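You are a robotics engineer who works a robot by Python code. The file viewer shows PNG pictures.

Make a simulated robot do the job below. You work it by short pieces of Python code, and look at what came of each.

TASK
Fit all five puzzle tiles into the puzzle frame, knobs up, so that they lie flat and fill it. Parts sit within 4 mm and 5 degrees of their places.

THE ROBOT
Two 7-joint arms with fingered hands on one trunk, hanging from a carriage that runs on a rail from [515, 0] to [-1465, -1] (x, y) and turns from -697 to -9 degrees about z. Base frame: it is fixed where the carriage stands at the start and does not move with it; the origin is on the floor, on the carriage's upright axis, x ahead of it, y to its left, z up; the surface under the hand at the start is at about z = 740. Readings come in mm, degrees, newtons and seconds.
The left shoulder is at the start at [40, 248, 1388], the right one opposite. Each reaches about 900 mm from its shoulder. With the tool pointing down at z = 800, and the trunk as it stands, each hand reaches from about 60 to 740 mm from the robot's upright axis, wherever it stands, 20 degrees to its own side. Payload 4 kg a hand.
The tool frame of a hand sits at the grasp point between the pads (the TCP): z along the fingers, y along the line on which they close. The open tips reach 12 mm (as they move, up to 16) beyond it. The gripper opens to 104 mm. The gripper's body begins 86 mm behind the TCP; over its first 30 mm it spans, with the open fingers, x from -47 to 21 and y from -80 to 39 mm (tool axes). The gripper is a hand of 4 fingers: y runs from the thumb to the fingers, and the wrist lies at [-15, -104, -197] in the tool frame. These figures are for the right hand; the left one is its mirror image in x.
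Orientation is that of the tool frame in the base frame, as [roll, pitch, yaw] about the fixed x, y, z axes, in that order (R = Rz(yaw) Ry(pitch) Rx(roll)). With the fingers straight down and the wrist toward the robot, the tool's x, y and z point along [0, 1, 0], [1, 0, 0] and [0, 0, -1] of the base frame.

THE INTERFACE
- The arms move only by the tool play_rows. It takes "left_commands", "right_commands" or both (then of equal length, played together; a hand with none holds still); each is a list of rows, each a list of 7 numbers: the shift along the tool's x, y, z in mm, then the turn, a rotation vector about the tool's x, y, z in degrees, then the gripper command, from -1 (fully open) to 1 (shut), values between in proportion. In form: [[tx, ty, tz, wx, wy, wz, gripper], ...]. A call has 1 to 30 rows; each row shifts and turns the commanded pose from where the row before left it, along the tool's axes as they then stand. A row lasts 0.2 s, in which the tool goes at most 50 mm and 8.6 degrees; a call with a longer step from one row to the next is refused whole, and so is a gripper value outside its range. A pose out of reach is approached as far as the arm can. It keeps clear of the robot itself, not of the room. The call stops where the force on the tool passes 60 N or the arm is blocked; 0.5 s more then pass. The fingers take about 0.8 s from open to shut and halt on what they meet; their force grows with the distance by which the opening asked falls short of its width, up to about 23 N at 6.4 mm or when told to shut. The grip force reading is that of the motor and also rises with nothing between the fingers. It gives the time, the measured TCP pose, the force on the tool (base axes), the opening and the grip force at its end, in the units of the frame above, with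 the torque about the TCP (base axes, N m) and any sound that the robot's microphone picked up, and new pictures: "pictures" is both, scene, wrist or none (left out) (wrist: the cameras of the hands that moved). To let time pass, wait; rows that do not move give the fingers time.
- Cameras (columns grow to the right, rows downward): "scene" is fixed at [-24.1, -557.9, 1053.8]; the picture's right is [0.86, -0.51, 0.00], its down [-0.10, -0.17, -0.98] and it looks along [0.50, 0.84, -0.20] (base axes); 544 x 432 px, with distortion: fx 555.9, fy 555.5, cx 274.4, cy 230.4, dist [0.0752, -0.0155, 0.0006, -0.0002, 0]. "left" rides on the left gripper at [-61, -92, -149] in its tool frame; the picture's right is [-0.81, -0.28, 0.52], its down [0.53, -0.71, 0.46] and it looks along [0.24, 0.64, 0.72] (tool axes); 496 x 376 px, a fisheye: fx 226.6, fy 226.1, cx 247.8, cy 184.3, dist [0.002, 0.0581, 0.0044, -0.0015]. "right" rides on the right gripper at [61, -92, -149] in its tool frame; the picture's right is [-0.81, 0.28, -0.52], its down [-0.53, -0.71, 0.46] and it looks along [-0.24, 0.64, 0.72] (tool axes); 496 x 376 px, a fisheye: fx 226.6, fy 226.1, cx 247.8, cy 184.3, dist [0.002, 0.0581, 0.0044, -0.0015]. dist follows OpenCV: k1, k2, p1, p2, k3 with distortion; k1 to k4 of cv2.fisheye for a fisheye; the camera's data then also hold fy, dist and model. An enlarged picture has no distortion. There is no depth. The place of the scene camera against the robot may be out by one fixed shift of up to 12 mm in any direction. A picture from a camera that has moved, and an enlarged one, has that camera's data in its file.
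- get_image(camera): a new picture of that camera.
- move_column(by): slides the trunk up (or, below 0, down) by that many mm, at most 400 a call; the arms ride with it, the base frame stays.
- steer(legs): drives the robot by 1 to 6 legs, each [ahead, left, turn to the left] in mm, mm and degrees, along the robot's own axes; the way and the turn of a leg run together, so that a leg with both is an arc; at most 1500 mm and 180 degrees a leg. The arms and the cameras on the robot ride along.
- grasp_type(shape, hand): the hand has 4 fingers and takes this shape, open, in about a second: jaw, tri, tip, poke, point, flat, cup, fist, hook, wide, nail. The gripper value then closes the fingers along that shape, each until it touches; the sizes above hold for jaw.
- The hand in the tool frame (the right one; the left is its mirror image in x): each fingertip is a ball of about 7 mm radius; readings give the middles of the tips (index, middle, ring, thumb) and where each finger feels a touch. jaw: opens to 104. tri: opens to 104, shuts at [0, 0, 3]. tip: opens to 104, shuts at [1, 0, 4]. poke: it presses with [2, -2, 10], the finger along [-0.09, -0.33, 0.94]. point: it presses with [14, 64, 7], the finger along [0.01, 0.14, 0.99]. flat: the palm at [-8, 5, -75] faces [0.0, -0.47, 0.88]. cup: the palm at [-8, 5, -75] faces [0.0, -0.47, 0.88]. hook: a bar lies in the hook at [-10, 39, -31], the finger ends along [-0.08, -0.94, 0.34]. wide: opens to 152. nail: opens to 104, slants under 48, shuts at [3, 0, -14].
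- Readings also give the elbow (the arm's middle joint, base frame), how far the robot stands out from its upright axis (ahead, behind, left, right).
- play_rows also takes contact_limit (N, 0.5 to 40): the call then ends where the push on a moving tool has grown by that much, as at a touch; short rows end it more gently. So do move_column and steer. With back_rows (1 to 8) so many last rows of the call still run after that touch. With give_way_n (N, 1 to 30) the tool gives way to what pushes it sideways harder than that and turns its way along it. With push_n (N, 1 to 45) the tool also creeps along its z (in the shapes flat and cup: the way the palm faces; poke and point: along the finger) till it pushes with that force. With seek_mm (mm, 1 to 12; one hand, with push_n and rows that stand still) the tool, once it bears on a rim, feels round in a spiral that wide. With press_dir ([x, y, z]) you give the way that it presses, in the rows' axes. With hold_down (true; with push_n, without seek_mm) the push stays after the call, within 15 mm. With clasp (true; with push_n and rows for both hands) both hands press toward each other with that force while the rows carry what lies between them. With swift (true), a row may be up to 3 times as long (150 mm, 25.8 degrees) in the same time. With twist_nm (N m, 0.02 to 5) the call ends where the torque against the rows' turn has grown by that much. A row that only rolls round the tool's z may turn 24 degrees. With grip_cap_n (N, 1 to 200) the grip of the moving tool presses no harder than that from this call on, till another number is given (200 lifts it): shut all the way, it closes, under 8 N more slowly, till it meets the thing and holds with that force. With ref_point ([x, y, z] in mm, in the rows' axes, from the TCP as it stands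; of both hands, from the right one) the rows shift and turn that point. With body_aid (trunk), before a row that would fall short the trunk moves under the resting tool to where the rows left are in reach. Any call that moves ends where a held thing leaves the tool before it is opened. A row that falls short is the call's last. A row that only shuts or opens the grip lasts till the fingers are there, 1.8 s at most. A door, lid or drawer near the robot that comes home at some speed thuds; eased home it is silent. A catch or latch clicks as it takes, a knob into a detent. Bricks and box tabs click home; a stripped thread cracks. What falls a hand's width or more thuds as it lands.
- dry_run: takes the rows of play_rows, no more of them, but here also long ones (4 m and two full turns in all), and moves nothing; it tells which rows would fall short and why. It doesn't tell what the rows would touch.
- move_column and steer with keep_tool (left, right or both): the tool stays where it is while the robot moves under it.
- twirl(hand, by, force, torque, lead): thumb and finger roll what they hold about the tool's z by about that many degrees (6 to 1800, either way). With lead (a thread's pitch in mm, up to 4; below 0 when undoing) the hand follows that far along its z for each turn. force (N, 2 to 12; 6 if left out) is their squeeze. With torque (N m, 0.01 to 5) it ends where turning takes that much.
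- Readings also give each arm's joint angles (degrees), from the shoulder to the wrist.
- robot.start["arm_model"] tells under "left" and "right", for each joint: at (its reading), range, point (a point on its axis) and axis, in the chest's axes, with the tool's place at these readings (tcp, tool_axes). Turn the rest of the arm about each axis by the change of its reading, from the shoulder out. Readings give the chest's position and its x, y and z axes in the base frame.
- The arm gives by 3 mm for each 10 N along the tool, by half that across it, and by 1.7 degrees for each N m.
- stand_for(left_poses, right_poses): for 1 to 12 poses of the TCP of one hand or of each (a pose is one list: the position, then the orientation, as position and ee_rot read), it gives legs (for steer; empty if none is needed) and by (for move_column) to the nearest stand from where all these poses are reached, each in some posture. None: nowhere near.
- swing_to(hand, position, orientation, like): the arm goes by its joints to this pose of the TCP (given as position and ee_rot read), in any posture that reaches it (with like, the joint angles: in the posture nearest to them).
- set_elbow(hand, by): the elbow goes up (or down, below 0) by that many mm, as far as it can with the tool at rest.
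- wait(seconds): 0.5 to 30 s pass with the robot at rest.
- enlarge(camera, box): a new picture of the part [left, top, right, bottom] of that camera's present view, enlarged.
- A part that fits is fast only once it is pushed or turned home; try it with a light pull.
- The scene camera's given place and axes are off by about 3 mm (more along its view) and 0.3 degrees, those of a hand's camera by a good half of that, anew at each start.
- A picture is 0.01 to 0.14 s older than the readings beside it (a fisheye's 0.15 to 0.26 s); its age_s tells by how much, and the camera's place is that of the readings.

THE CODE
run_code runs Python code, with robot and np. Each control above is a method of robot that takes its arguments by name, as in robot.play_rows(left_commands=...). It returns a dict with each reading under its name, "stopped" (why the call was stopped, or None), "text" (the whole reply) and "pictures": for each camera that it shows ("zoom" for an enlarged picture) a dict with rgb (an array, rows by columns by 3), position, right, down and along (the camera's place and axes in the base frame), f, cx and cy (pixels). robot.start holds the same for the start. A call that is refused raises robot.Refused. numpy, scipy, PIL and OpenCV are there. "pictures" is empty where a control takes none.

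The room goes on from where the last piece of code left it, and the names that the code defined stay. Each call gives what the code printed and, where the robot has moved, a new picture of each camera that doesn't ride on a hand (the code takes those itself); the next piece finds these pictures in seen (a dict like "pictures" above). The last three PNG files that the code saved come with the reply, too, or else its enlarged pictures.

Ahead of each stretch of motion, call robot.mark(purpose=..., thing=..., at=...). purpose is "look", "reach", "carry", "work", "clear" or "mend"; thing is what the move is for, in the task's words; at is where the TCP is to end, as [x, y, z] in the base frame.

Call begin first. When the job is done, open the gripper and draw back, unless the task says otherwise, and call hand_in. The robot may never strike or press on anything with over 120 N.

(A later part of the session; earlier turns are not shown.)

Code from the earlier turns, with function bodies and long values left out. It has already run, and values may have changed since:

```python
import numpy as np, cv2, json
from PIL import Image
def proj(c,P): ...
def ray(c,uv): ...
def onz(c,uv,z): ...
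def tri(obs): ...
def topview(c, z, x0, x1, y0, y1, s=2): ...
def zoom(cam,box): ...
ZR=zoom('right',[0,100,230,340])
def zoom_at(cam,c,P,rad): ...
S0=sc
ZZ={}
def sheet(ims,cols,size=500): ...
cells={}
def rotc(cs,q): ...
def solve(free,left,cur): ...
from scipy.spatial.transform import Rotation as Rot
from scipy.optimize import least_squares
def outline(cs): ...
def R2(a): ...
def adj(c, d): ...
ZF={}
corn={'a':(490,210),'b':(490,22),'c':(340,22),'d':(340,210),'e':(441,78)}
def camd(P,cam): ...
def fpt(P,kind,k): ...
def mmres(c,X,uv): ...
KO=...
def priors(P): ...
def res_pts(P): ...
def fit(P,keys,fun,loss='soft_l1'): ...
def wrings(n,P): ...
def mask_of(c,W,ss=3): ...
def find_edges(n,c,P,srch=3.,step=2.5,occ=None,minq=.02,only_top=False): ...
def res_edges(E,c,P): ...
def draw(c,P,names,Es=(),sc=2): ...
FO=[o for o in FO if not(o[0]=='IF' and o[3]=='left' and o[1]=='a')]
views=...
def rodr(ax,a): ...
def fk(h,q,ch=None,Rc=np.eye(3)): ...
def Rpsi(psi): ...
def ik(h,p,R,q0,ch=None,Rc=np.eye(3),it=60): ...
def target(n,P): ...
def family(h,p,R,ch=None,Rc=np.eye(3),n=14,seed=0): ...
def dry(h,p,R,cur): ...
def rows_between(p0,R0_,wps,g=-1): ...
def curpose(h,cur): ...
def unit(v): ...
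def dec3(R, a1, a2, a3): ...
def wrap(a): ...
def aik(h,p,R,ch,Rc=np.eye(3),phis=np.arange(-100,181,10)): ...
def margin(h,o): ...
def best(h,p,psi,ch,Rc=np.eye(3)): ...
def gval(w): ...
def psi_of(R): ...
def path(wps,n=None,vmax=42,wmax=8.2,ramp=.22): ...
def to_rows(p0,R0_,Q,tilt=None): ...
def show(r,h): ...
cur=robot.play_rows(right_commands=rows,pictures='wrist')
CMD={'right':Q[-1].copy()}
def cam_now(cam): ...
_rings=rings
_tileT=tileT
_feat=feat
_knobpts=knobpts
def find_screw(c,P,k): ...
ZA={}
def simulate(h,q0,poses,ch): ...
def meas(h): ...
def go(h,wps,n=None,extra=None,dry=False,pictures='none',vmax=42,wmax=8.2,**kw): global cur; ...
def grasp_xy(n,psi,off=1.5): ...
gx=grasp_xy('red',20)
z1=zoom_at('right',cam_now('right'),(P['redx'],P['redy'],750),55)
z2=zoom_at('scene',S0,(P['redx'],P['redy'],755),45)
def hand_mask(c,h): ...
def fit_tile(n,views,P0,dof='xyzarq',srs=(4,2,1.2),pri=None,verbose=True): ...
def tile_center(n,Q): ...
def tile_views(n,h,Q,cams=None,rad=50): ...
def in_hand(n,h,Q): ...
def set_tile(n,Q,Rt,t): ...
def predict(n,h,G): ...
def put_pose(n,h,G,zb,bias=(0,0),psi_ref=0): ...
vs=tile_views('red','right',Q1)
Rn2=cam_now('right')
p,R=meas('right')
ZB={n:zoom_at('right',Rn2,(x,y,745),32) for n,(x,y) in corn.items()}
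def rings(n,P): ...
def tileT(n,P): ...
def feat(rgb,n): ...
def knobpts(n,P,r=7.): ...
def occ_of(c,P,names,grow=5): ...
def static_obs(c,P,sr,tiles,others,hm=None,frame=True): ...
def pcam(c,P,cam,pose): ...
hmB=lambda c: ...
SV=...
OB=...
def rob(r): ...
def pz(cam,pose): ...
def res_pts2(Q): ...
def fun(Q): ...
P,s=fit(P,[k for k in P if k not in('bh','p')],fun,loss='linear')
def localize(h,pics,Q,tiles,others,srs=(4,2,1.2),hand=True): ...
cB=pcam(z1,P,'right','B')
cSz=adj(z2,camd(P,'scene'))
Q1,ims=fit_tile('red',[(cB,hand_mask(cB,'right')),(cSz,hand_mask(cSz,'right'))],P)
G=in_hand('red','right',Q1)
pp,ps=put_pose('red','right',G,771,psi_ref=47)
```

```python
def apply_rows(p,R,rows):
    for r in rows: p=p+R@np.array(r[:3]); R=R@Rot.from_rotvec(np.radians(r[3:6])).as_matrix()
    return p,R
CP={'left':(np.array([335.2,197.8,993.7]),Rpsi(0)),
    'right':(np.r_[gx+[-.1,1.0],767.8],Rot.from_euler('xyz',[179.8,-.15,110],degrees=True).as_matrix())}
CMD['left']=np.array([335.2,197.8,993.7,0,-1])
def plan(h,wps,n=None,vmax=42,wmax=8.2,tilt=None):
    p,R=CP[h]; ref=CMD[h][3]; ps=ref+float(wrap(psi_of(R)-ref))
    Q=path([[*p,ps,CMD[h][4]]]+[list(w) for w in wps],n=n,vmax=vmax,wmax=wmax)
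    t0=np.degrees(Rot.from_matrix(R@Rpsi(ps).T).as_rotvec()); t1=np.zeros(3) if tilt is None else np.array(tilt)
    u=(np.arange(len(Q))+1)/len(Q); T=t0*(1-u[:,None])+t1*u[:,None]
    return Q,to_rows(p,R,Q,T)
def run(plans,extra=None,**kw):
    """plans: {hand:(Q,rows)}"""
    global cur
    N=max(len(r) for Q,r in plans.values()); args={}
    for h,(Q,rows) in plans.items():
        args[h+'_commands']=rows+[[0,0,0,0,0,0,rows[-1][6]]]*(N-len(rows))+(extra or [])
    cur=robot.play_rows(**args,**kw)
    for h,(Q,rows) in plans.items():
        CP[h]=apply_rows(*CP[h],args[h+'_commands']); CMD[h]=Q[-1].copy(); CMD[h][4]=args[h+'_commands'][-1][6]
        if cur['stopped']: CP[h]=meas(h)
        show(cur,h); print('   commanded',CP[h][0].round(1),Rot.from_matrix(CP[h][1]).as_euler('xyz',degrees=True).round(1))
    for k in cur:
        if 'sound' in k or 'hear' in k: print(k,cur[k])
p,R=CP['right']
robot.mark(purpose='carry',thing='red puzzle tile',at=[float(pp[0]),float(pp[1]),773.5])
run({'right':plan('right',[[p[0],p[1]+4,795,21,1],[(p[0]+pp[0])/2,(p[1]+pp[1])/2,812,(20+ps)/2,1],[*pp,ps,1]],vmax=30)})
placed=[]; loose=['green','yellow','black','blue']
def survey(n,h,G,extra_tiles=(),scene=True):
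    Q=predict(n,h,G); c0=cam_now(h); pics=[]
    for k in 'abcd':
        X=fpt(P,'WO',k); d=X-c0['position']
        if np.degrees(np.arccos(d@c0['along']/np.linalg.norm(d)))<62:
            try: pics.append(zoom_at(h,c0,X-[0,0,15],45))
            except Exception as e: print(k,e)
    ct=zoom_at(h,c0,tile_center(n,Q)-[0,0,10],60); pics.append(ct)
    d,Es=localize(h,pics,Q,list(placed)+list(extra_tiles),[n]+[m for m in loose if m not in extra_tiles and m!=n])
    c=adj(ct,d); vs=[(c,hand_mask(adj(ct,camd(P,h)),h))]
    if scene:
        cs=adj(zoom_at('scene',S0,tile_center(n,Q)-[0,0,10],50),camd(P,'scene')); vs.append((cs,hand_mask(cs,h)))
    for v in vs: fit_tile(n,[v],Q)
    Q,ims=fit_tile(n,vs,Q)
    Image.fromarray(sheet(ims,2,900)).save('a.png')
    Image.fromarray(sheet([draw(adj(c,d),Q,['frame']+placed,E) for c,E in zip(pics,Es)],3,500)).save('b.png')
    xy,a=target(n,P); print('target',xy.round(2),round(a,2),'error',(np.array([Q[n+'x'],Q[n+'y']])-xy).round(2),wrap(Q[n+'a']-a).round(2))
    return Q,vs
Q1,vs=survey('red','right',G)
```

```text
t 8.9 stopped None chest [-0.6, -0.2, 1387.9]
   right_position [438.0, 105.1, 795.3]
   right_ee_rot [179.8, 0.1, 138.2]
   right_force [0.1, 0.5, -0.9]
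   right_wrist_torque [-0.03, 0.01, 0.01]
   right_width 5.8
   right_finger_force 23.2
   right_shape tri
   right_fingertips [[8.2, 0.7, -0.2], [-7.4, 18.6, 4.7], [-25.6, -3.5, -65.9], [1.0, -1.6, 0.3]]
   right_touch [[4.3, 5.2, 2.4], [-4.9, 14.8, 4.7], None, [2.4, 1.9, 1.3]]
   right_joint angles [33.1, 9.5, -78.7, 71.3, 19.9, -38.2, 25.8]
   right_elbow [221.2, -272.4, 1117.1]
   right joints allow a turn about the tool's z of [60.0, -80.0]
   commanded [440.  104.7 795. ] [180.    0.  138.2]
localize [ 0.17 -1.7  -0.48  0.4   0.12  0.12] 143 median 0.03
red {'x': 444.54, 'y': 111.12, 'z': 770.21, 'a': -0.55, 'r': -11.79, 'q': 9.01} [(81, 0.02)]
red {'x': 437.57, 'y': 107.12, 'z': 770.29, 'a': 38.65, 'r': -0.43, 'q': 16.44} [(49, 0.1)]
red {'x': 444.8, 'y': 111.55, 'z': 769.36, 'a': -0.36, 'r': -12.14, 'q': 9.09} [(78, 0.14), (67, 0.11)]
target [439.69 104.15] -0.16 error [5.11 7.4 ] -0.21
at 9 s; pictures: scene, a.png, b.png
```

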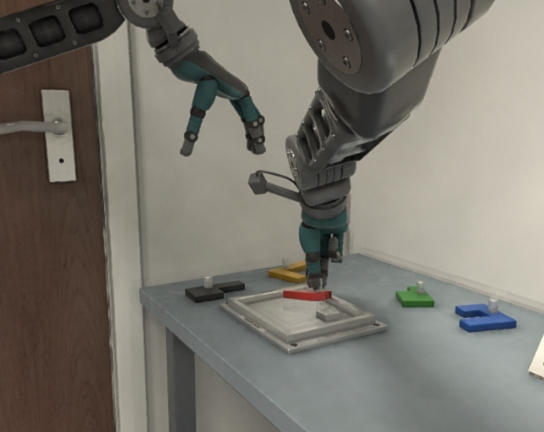

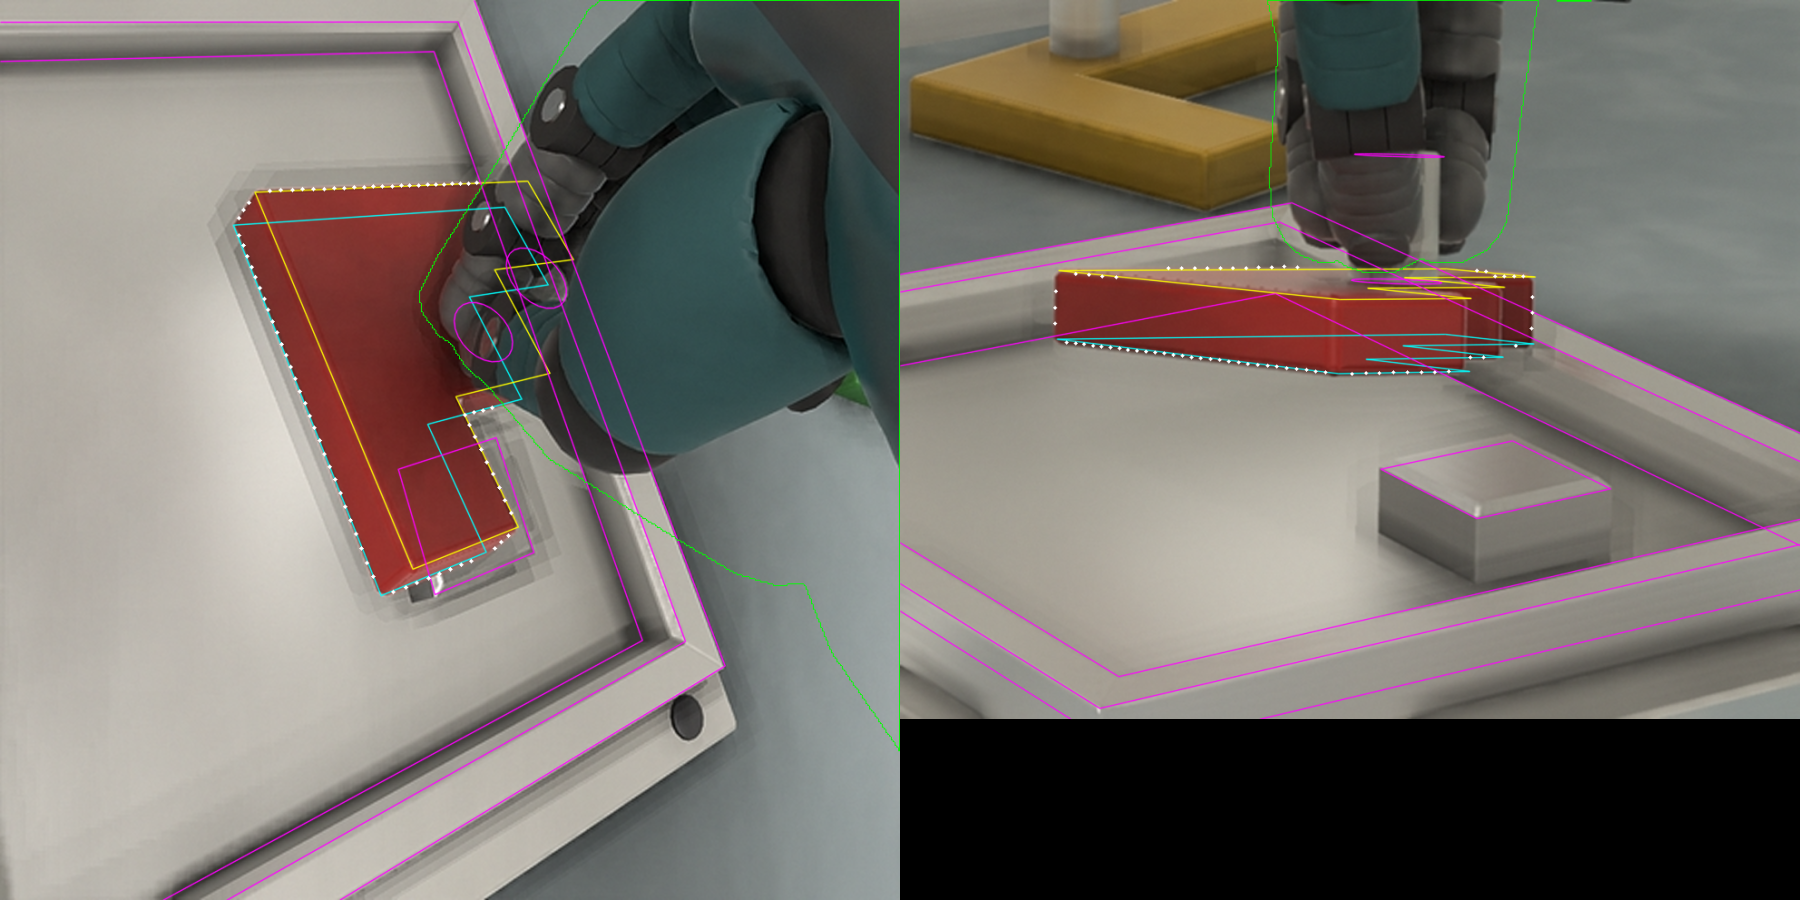

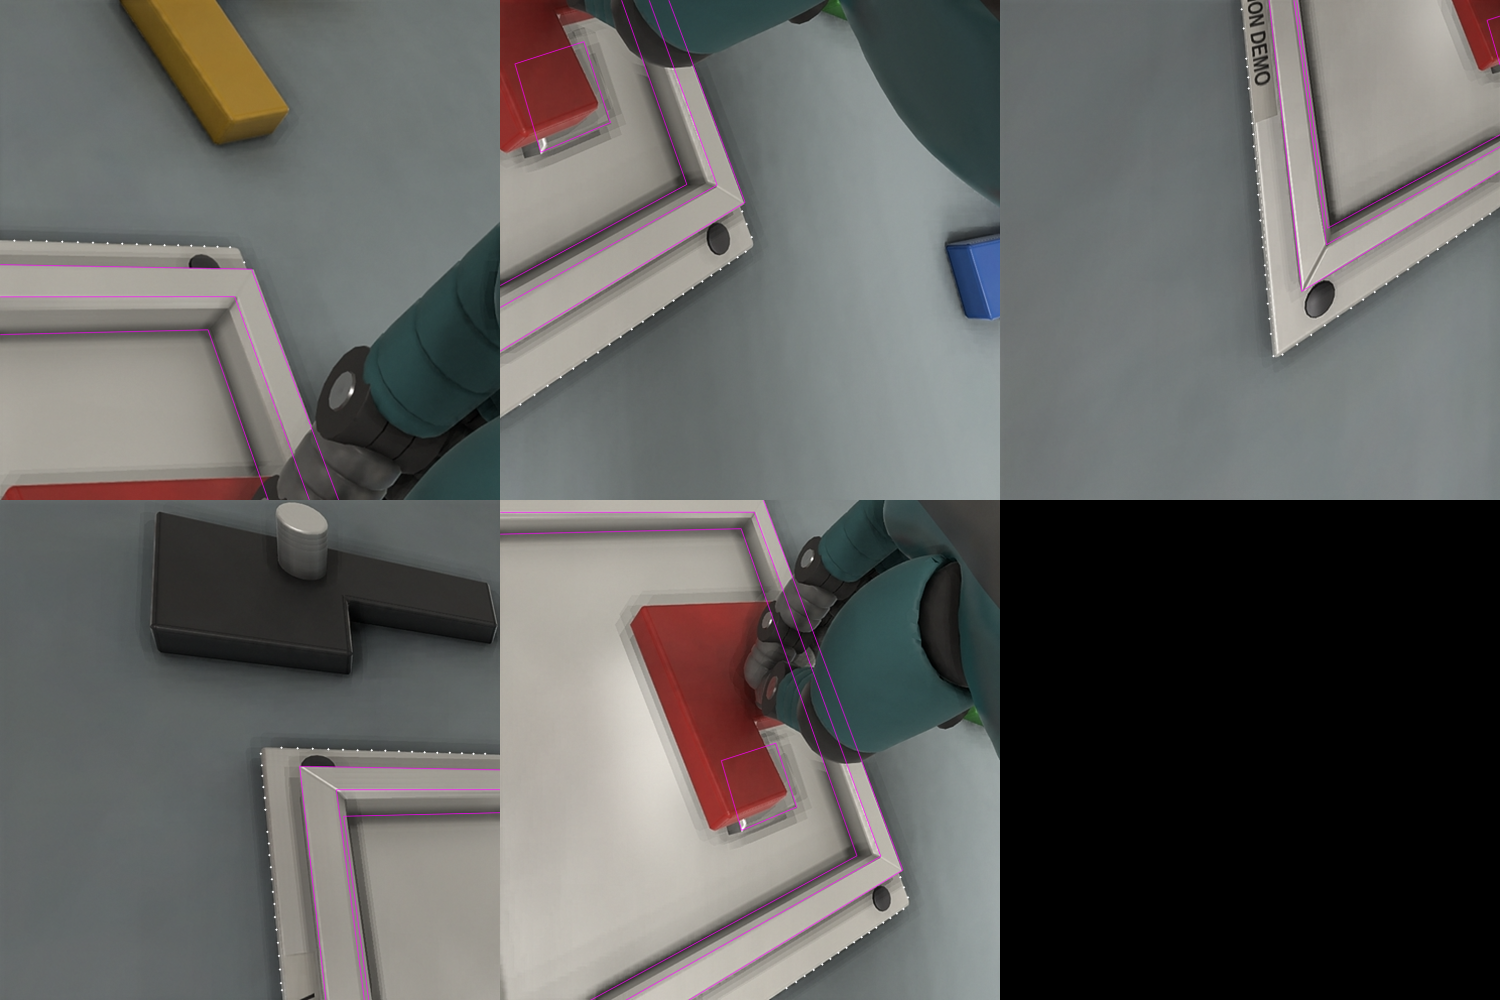

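```python
def plan_tile(n,h,Q,zb,bias=(0,0),da=0,N=6,g=1,frac=1.):
    """rigid move that takes the held tile from Q to level over its place, bottom at zb"""
    Rt,t=tileT(n,Q); xy,a=target(n,P); Rg=Rot.from_euler('z',a+da,degrees=True).as_matrix(); tg=np.r_[xy+bias,zb]
    p,R=CP[h]; Gr=R.T@Rt; Gt=R.T@(t-p); rv=Rot.from_matrix(Rg@Rt.T).as_rotvec()*frac
    k=min(3.,N/2); tt=np.arange(N)+.5; u=np.cumsum(np.minimum(1,np.minimum(tt,N-tt)/k)); u/=u[-1]
    rows=[];Qs=[]
    for s in u:
        R1=Rot.from_rotvec(rv*s).as_matrix()@CP[h][1]; p1=t+(tg-t)*s-R1@Gt
        rows.append([round(float(x),3) for x in list(R.T@(p1-p))+list(np.degrees(Rot.from_matrix(R.T@R1).as_rotvec()))+[g]]); p,R=p1,R1
        Qs.append([*p,CMD[h][3]+float(wrap(psi_of(R)-CMD[h][3])),g])
    return np.array(Qs),rows
G=in_hand('red','right',Q1)
pl=plan_tile('red','right',Q1,765.,N=7); print(pl[0].round(1)); print(robot.dry_run(right_commands=pl[1])['text'])
run({'right':pl})
Q1,vs=survey('red','right',G)
```

```text
[[439.7 104.3 794.8  48.1   1. ]
 [439.  103.3 794.   48.    1. ]
 [437.8 101.6 792.7  47.8   1. ]
 [436.4  99.6 791.   47.6   1. ]
 [435.2  97.9 789.6  47.4   1. ]
 [434.4  96.9 788.6  47.3   1. ]
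 [434.2  96.6 788.3  47.2   1. ]]
every row is in reach
right fingertips at the last pose, as now bent (base frame): [[428.0, 103.0, 789.0], [451.0, 106.0, 788.0], [439.0, 63.0, 851.0], [432.0, 96.0, 788.0]]
t 11.0 stopped stopped in row 7 (right hand): the held thing left the tool; the commanded pose is now the measured one chest [-0.5, -0.2, 1387.9]
   right_position [434.1, 97.4, 790.3]
   right_ee_rot [165.3, -1.4, 137.7]
   right_force [-0.1, 0.1, 1.4]
   right_wrist_torque [0.02, -0.02, 0.0]
   right_width 0.0
   right_finger_force 20.1
   right_shape tri
   right_fingertips [[9.1, 4.8, 4.1], [-8.9, 0.9, 2.6], [-24.3, -7.1, -54.6], [1.9, -1.0, 1.4]]
   right_joint angles [22.6, 14.4, -71.3, 74.6, 2.9, -21.4, 31.9]
   right_elbow [174.7, -300.6, 1093.0]
   right joints allow a turn about the tool's z of [40.0, -120.0]
   commanded [434.1  97.4 790.3] [165.3  -1.4 137.7]
localize [-1.16 -1.53  0.23  0.22  0.1   0.05] 153 median 0.12
red {'x': 441.56, 'y': 104.48, 'z': 766.83, 'a': 2.28, 'r': -0.33, 'q': 0.43} [(5, 0.1)]
red {'x': 442.03, 'y': 106.07, 'z': 768.87, 'a': 1.37, 'r': -3.35, 'q': -0.39} [(10, 0.07)]
red {'x': 442.07, 'y': 104.03, 'z': 769.93, 'a': 1.24, 'r': -2.44, 'q': 0.2} [(5, 0.11), (12, 0.05)]
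target [439.69 104.15] -0.16 error [ 2.38 -0.13] 1.4
at 11 s; pictures: scene, a.png, b.png
```

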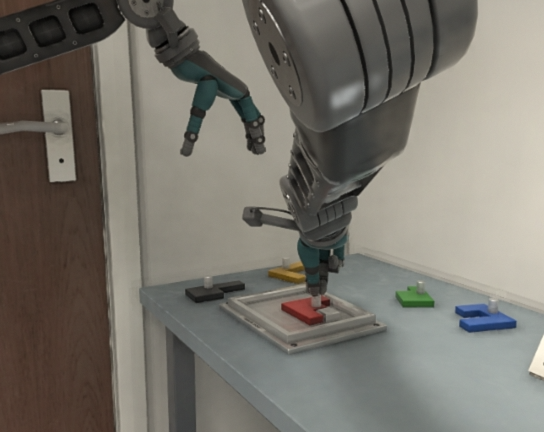

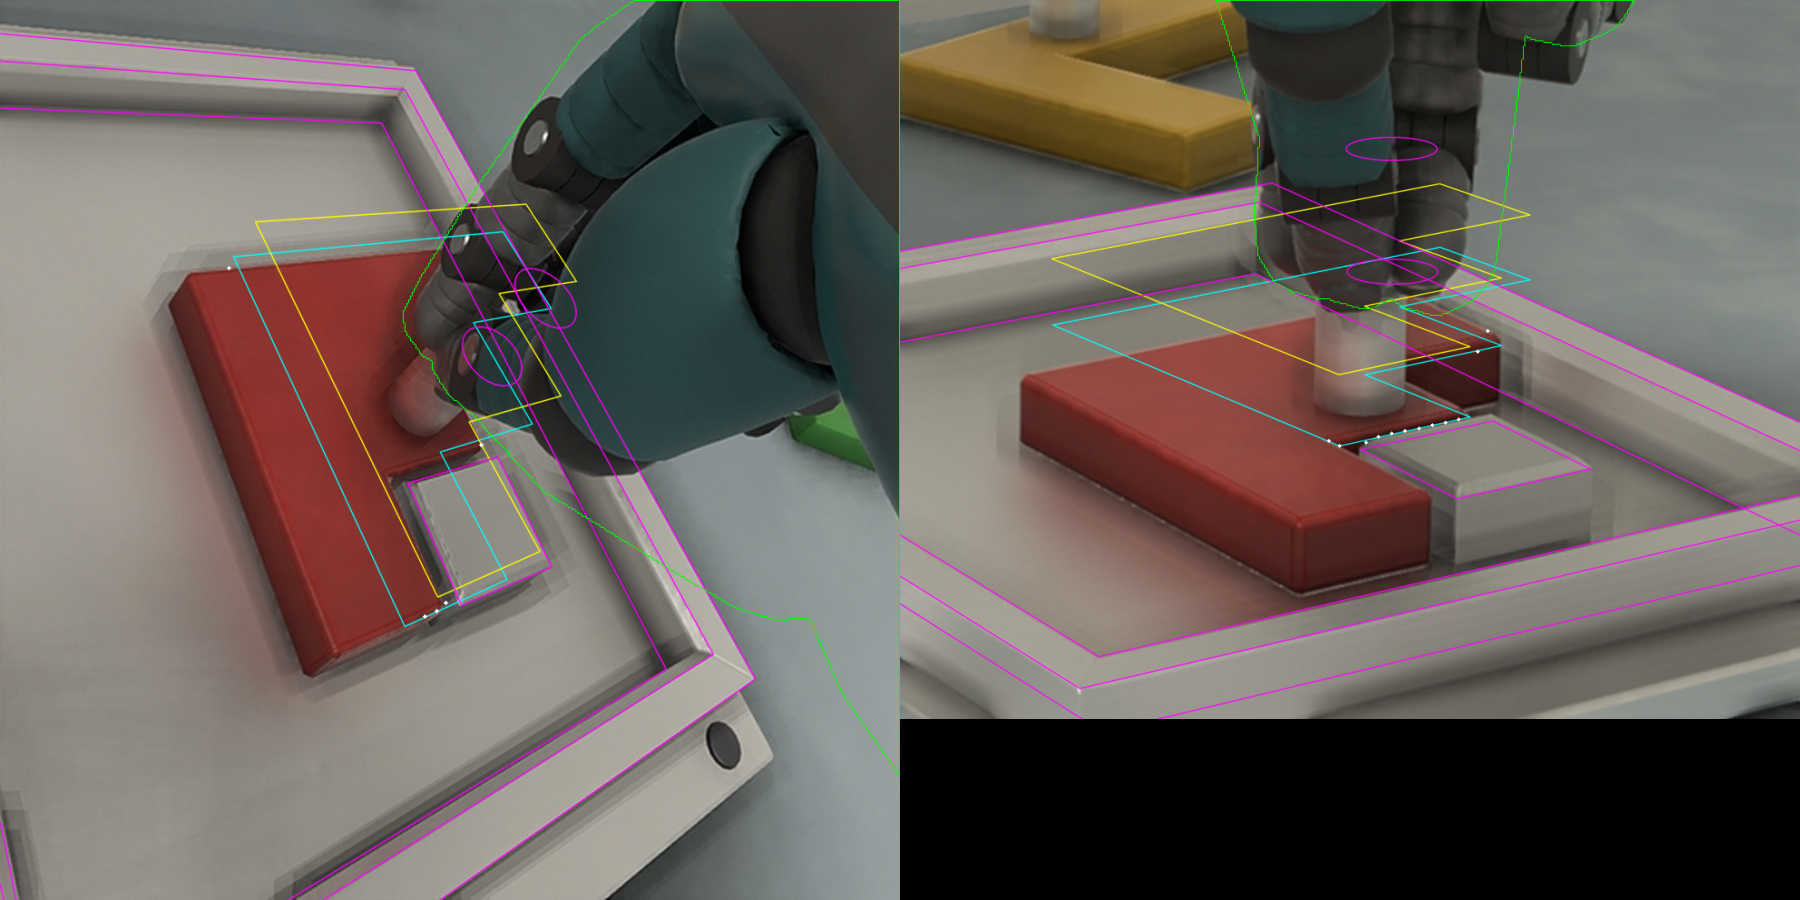

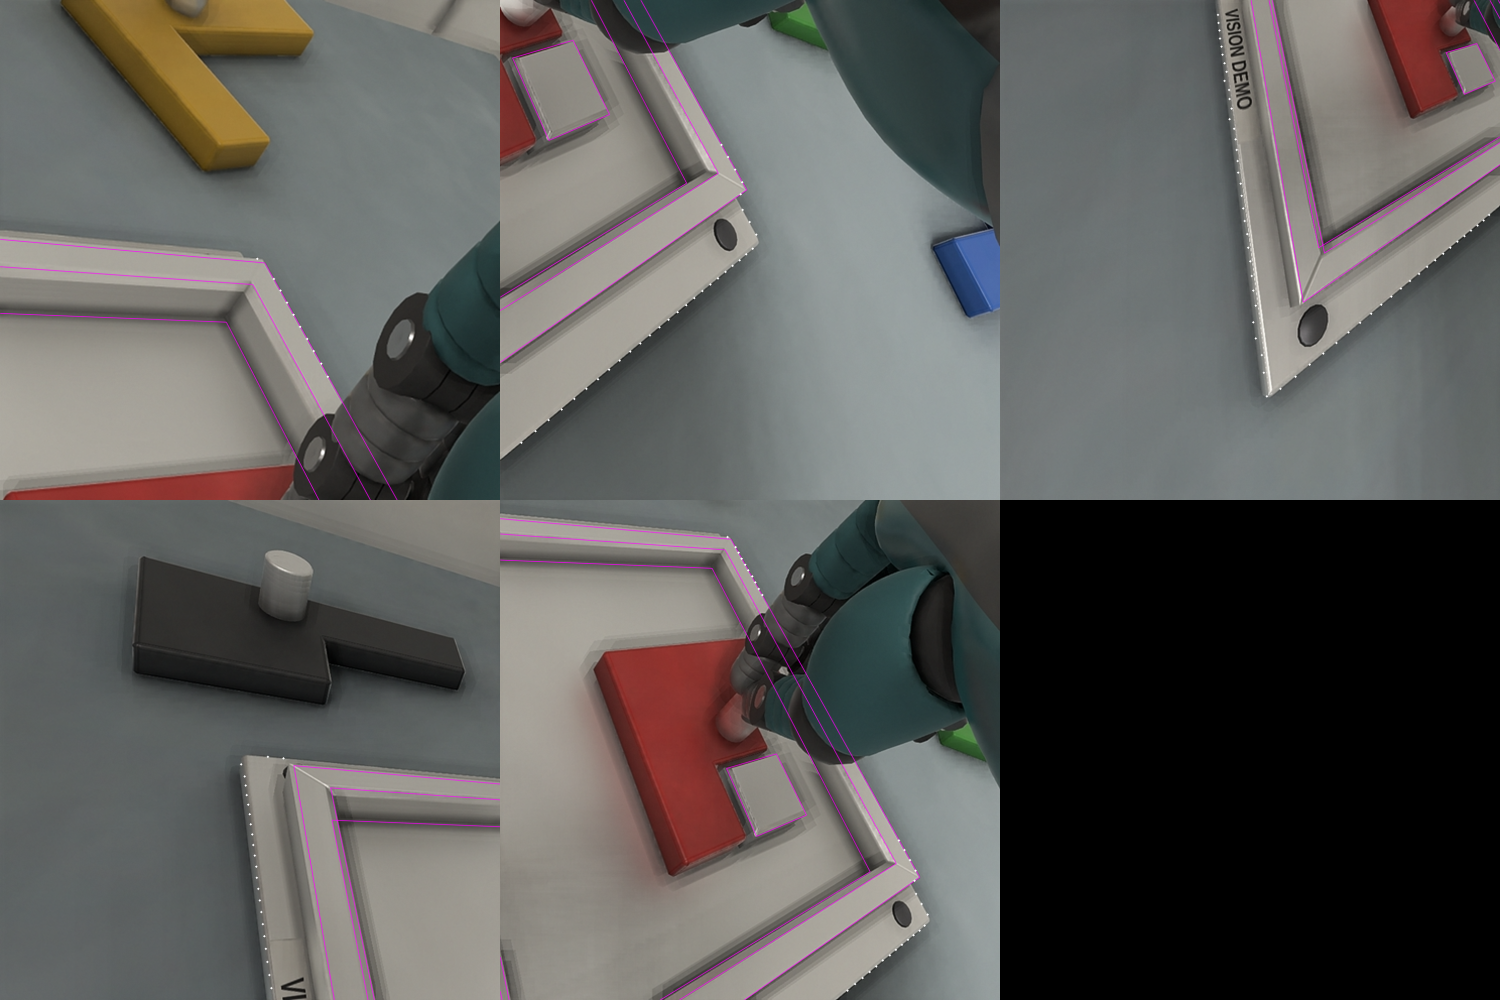

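```python
Q=dict(P); xy,a=target('red',P); Q.update(redx=xy[0]-3,redy=xy[1],reda=-1.,redz=P['zf'],redr=0.,redq=0.)
def block_occ(c,P):
    H,W=c['rgb'].shape[:2]; m=np.zeros((H,W),np.uint8)
    X=np.array([fpt(P,k,cn)+[0,0,dz] for k,dz in(('BB',0),('BC',2)) for cn in 'abcd'])
    cv2.fillConvexPoly(m,cv2.convexHull(np.clip(proj(c,X),-9999,9999).astype(np.int32)),1); return cv2.dilate(m,np.ones((5,5),np.uint8))
vs2=[(c,o|block_occ(c,P)) for c,o in vs]
for v in vs2: fit_tile('red',[v],Q,dof='xya')
Q1,ims=fit_tile('red',vs2,Q); Image.fromarray(sheet(ims,2,900)).save('a.png')
print(xy,a)
def gaps(Q,names):
    """least clearance of each tile's outline to the wall, the block and the others (nominal outlines for tiles not in names)"""
    def poly(n):
        if n in names: return wrings(n,Q)[2][:,:2]
        xy,a=target(n,P); return rings(n,P)[2][:,:2]@R2(a).T+xy
    def dense(V): return np.vstack([np.linspace(V[i],V[(i+1)%len(V)],60) for i in range(len(V))])
    def sd(V,pts): return np.array([-cv2.pointPolygonTest(V.astype(np.float32),(float(x),float(y)),True) for x,y in pts])
    for n in names:
        D=dense(poly(n)); o={'wall':(-sd(np.array([fpt(P,'IF',k)[:2] for k in 'abcd']),D)).min(),'block':sd(np.array([fpt(P,'BB',k)[:2] for k in 'abcd']),D).min()}
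        for m in cells:
            if m!=n: o[m]=min(sd(poly(m),D).min(),sd(poly(n),dense(poly(m))).min())
        print(n,{k:round(float(v),2) for k,v in o.items() if v<8})
gaps(Q1,['red'])
```

```text
red {'x': 436.36, 'y': 105.49, 'z': 748.91, 'a': 0.43, 'r': 0.0, 'q': 0.0} [(66, 0.04)]
red {'x': 438.0, 'y': 105.99, 'z': 748.91, 'a': 0.67, 'r': 0.0, 'q': 0.0} [(67, 0.07)]
red {'x': 436.28, 'y': 105.14, 'z': 749.47, 'a': 0.21, 'r': -0.26, 'q': -0.07} [(66, 0.2), (67, 0.47)]
[439.69020243 104.15081202] -0.15741572893796296
red {'wall': 4.58, 'block': 2.65, 'yellow': 2.92, 'green': -1.25, 'blue': -1.41, 'black': 1.05}
at 11 s; pictures: a.png
```

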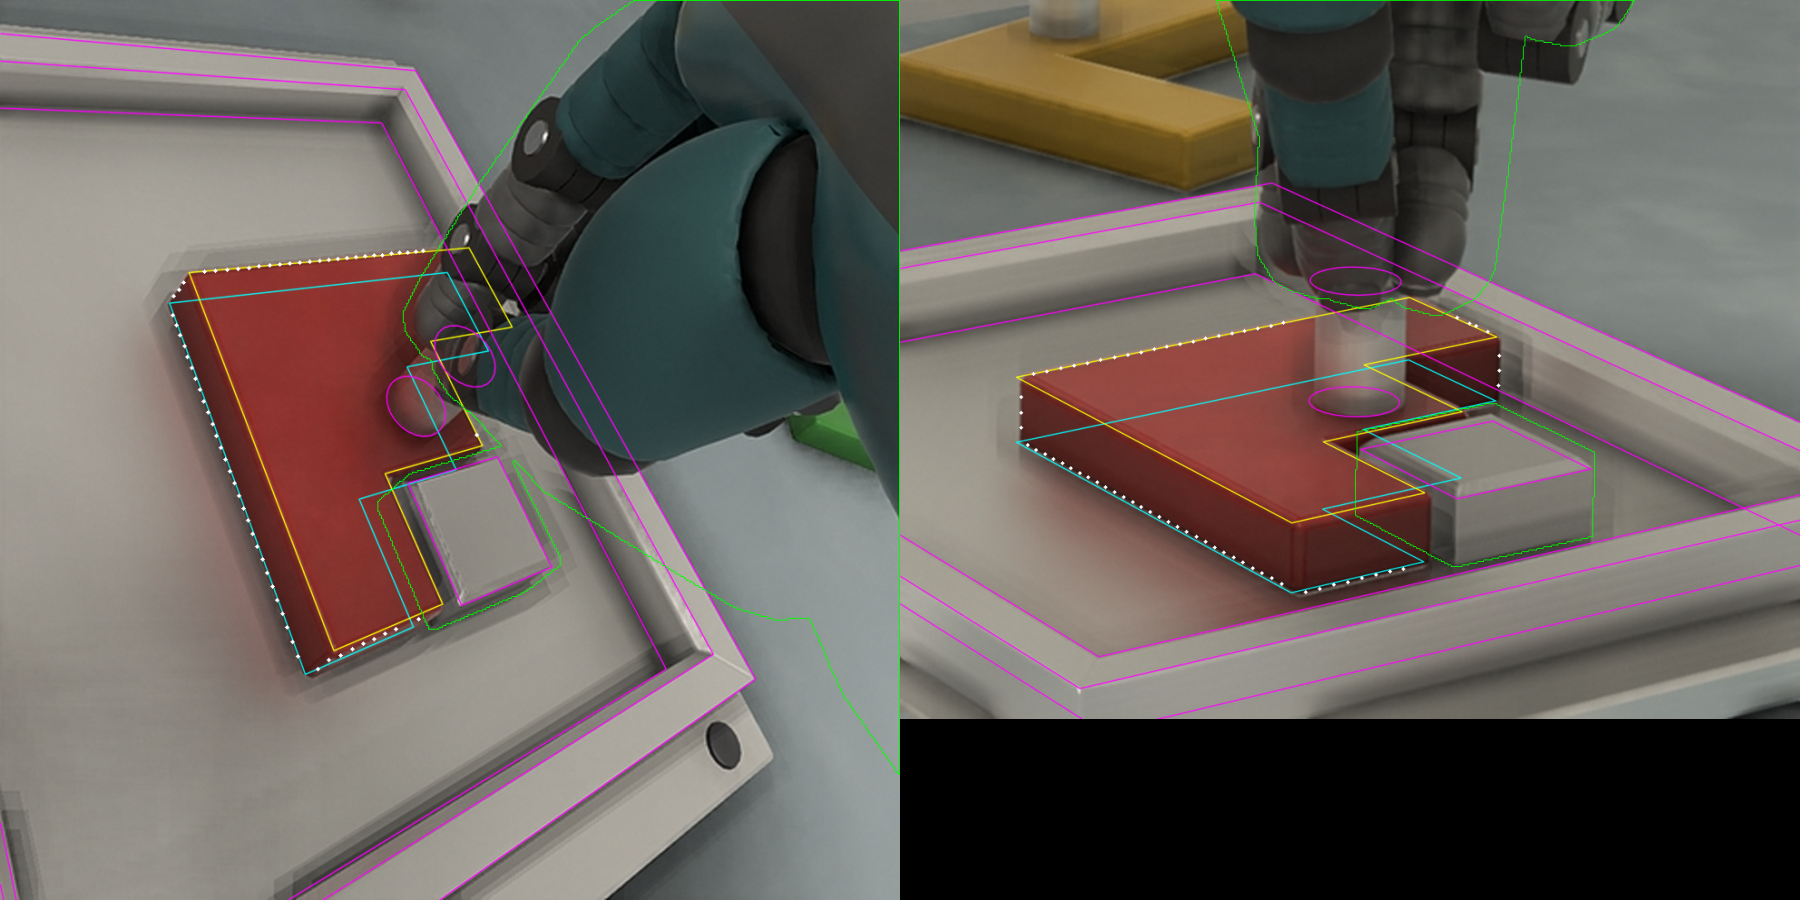

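```python
P.update(redx=437.6,redy=105.6,reda=.6,redz=P['zf'],redr=0.,redq=0.)
robot.mark(purpose='mend',thing='red puzzle tile',at=[437.6,105.6,774.])
run({'right':plan('right',[[437.6,105.6,803,48,gval(50)]],n=4)})
cur=robot.grasp_type(shape='tip',hand='right'); show(cur,'right'); CMD['right'][4]=-1
run({'right':plan('right',[[437.6,105.6,793,48,gval(36)]],n=4)})
Image.fromarray(sheet([draw(adj(zoom_at('right',cam_now('right'),(437,105,765),45),camd(P,'right')),P,['red']),draw(adj(zoom_at('scene',S0,(437,105,775),40),camd(P,'scene')),P,['red'])],2,900)).save('a.png')
```

```text
t 12.3 stopped None chest [-0.4, -0.3, 1387.9]
   right_position [436.7, 105.9, 801.9]
   right_ee_rot [-179.7, 0.0, 138.2]
   right_force [-0.2, -1.4, 0.2]
   right_wrist_torque [0.04, 0.01, 0.0]
   right_width 47.8
   right_finger_force 0.0
   right_shape tri
   right_fingertips [[9.1, 31.3, 4.5], [-7.6, 31.5, 3.5], [-24.3, -7.1, -54.6], [-0.6, -32.3, 2.4]]
   right_joint angles [33.1, 10.0, -78.4, 73.1, 20.2, -39.8, 25.7]
   right_elbow [220.7, -275.0, 1120.8]
   right joints allow a turn about the tool's z of [60.0, -80.0]
   commanded [437.6 105.6 803. ] [180.  -0. 138.]
t 13.2 stopped None chest [-0.5, -0.2, 1387.9]
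   right_position [437.0, 106.1, 802.0]
   right_ee_rot [-179.8, 0.0, 138.1]
   right_force [-0.4, 0.4, 0.1]
   right_wrist_torque [-0.03, 0.0, -0.01]
   right_width 97.4
   right_finger_force 0.1
   right_shape tip
   right_fingertips [[0.2, 57.9, 2.6], [-9.5, -4.0, -42.6], [-24.3, -7.1, -54.6], [0.0, -59.5, 2.2]]
   right_joint angles [33.0, 10.0, -78.3, 73.1, 20.1, -39.8, 25.8]
   right_elbow [220.7, -275.0, 1120.8]
t 14.8 stopped None chest [-0.5, -0.2, 1387.9]
   right_position [436.1, 105.2, 791.4]
   right_ee_rot [-179.8, 0.1, 138.1]
   right_force [0.4, -0.4, -0.2]
   right_wrist_torque [-0.02, 0.01, -0.02]
   right_width 44.3
   right_finger_force 0.1
   right_shape tip
   right_fingertips [[0.0, 27.3, 4.5], [-8.6, -2.5, -46.9], [-24.3, -7.1, -54.6], [0.2, -30.3, 3.6]]
   right_joint angles [32.6, 9.1, -78.4, 70.8, 19.8, -38.2, 25.5]
   right_elbow [221.6, -271.8, 1119.1]
   right joints allow a turn about the tool's z of [50.0, -80.0]
   commanded [437.6 105.6 793. ] [180.  -0. 138.]
at 15 s; pictures: scene, a.png
```

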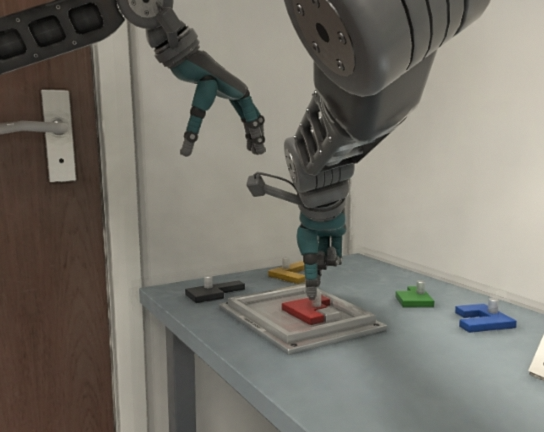

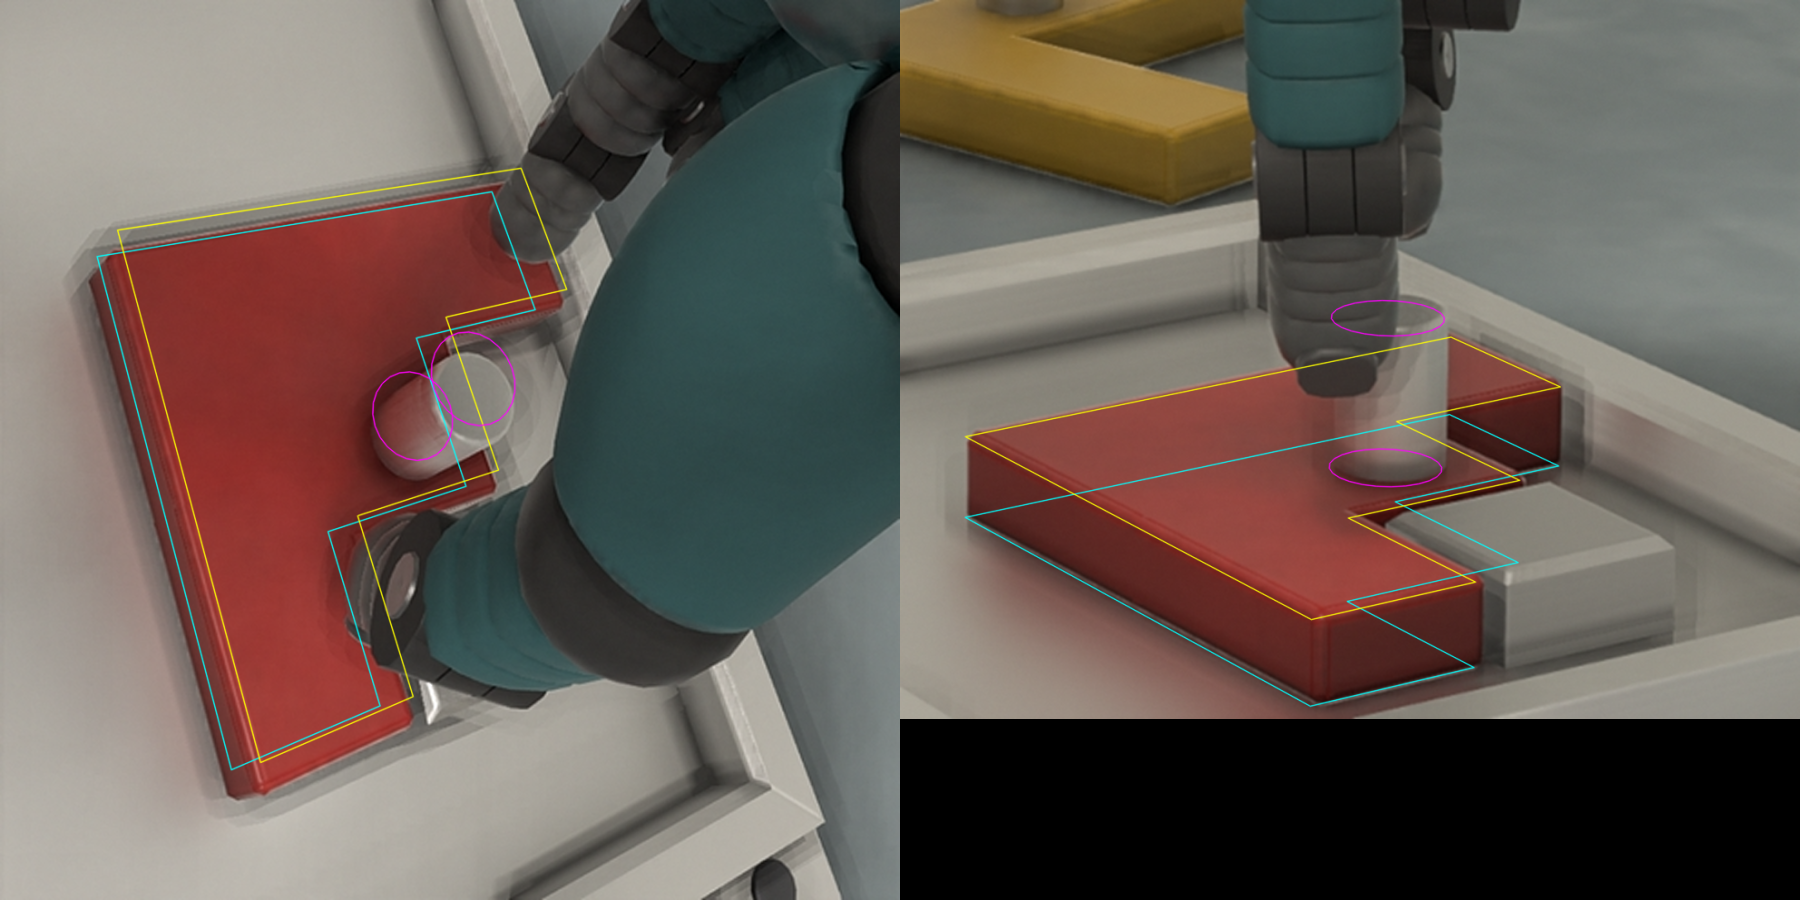

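```python
def knob_in_tool(n,h,save='a.png',occ_names=()):
    c=adj(zoom_at(h,cam_now(h),tile_center(n,P)-[0,0,5],55),camd(P,h))
    occ=hand_mask(c,h)|block_occ(c,P)
    Q,ims=fit_tile(n,[(c,occ)],P,dof='xyza',pri=dict(x=5,y=5,z=.6,a=5),srs=(6,3,1.2))
    if save: Image.fromarray(ims[0]).save(save)
    p,R=meas(h); Rt,t=tileT(n,Q); k=R.T@(t+Rt@[0,0,Q['th']]-p); print('knob foot in tool',k.round(2)); return k,Q
k,Q=knob_in_tool('red','right',save='b.png')
def pinch(h,k,ky=0.,foot=15.,cap=7,n=3,w=30):
    p,R=CP[h]; tgt=p+R@(k-[0,ky,foot]); print('to',tgt.round(1))
    run({h:plan(h,[[*tgt,CMD[h][3],gval(w)]],n=n)},extra=[[0,0,0,0,0,0,1]],grip_cap_n=cap)
pinch('right',k,ky=-.5)
Image.fromarray(sheet([draw(adj(zoom_at('right',cam_now('right'),(437,105,755),45),camd(P,'right')),P,['red']),draw(adj(zoom_at('scene',S0,(437,105,760),40),camd(P,'scene')),P,['red'])],2,900)).save('a.png')
```

```text
red {'x': 435.74, 'y': 102.58, 'z': 749.33, 'a': 1.31, 'r': 0.0, 'q': 0.0} [(72, 0.04)]
knob foot in tool [-1.43 -2.08 30.92]
to [437.6 103.5 777.1]
t 17.4 stopped None chest [-0.5, -0.2, 1387.9]
   right_position [436.8, 102.9, 775.6]
   right_ee_rot [-179.8, 0.1, 138.1]
   right_force [0.6, -0.2, 0.8]
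   right_wrist_torque [0.04, 0.01, 0.04]
   right_width 8.4
   right_finger_force 7.2
   right_shape tip
   right_fingertips [[0.1, 10.4, 4.3], [-9.1, -3.3, -52.9], [-25.2, -7.1, -60.7], [0.4, -13.0, 3.2]]
   right_touch [[0.0, 7.0, 4.8], None, None, [0.3, -7.3, 3.5]]
   right_joint angles [32.1, 8.1, -78.6, 67.4, 19.7, -35.6, 24.8]
   right_elbow [218.7, -261.3, 1115.7]
   right joints allow a turn about the tool's z of [50.0, -20.0]
   commanded [437.6 103.5 777.1] [180.  -0. 138.]
at 17 s; pictures: scene, b.png, a.png
```

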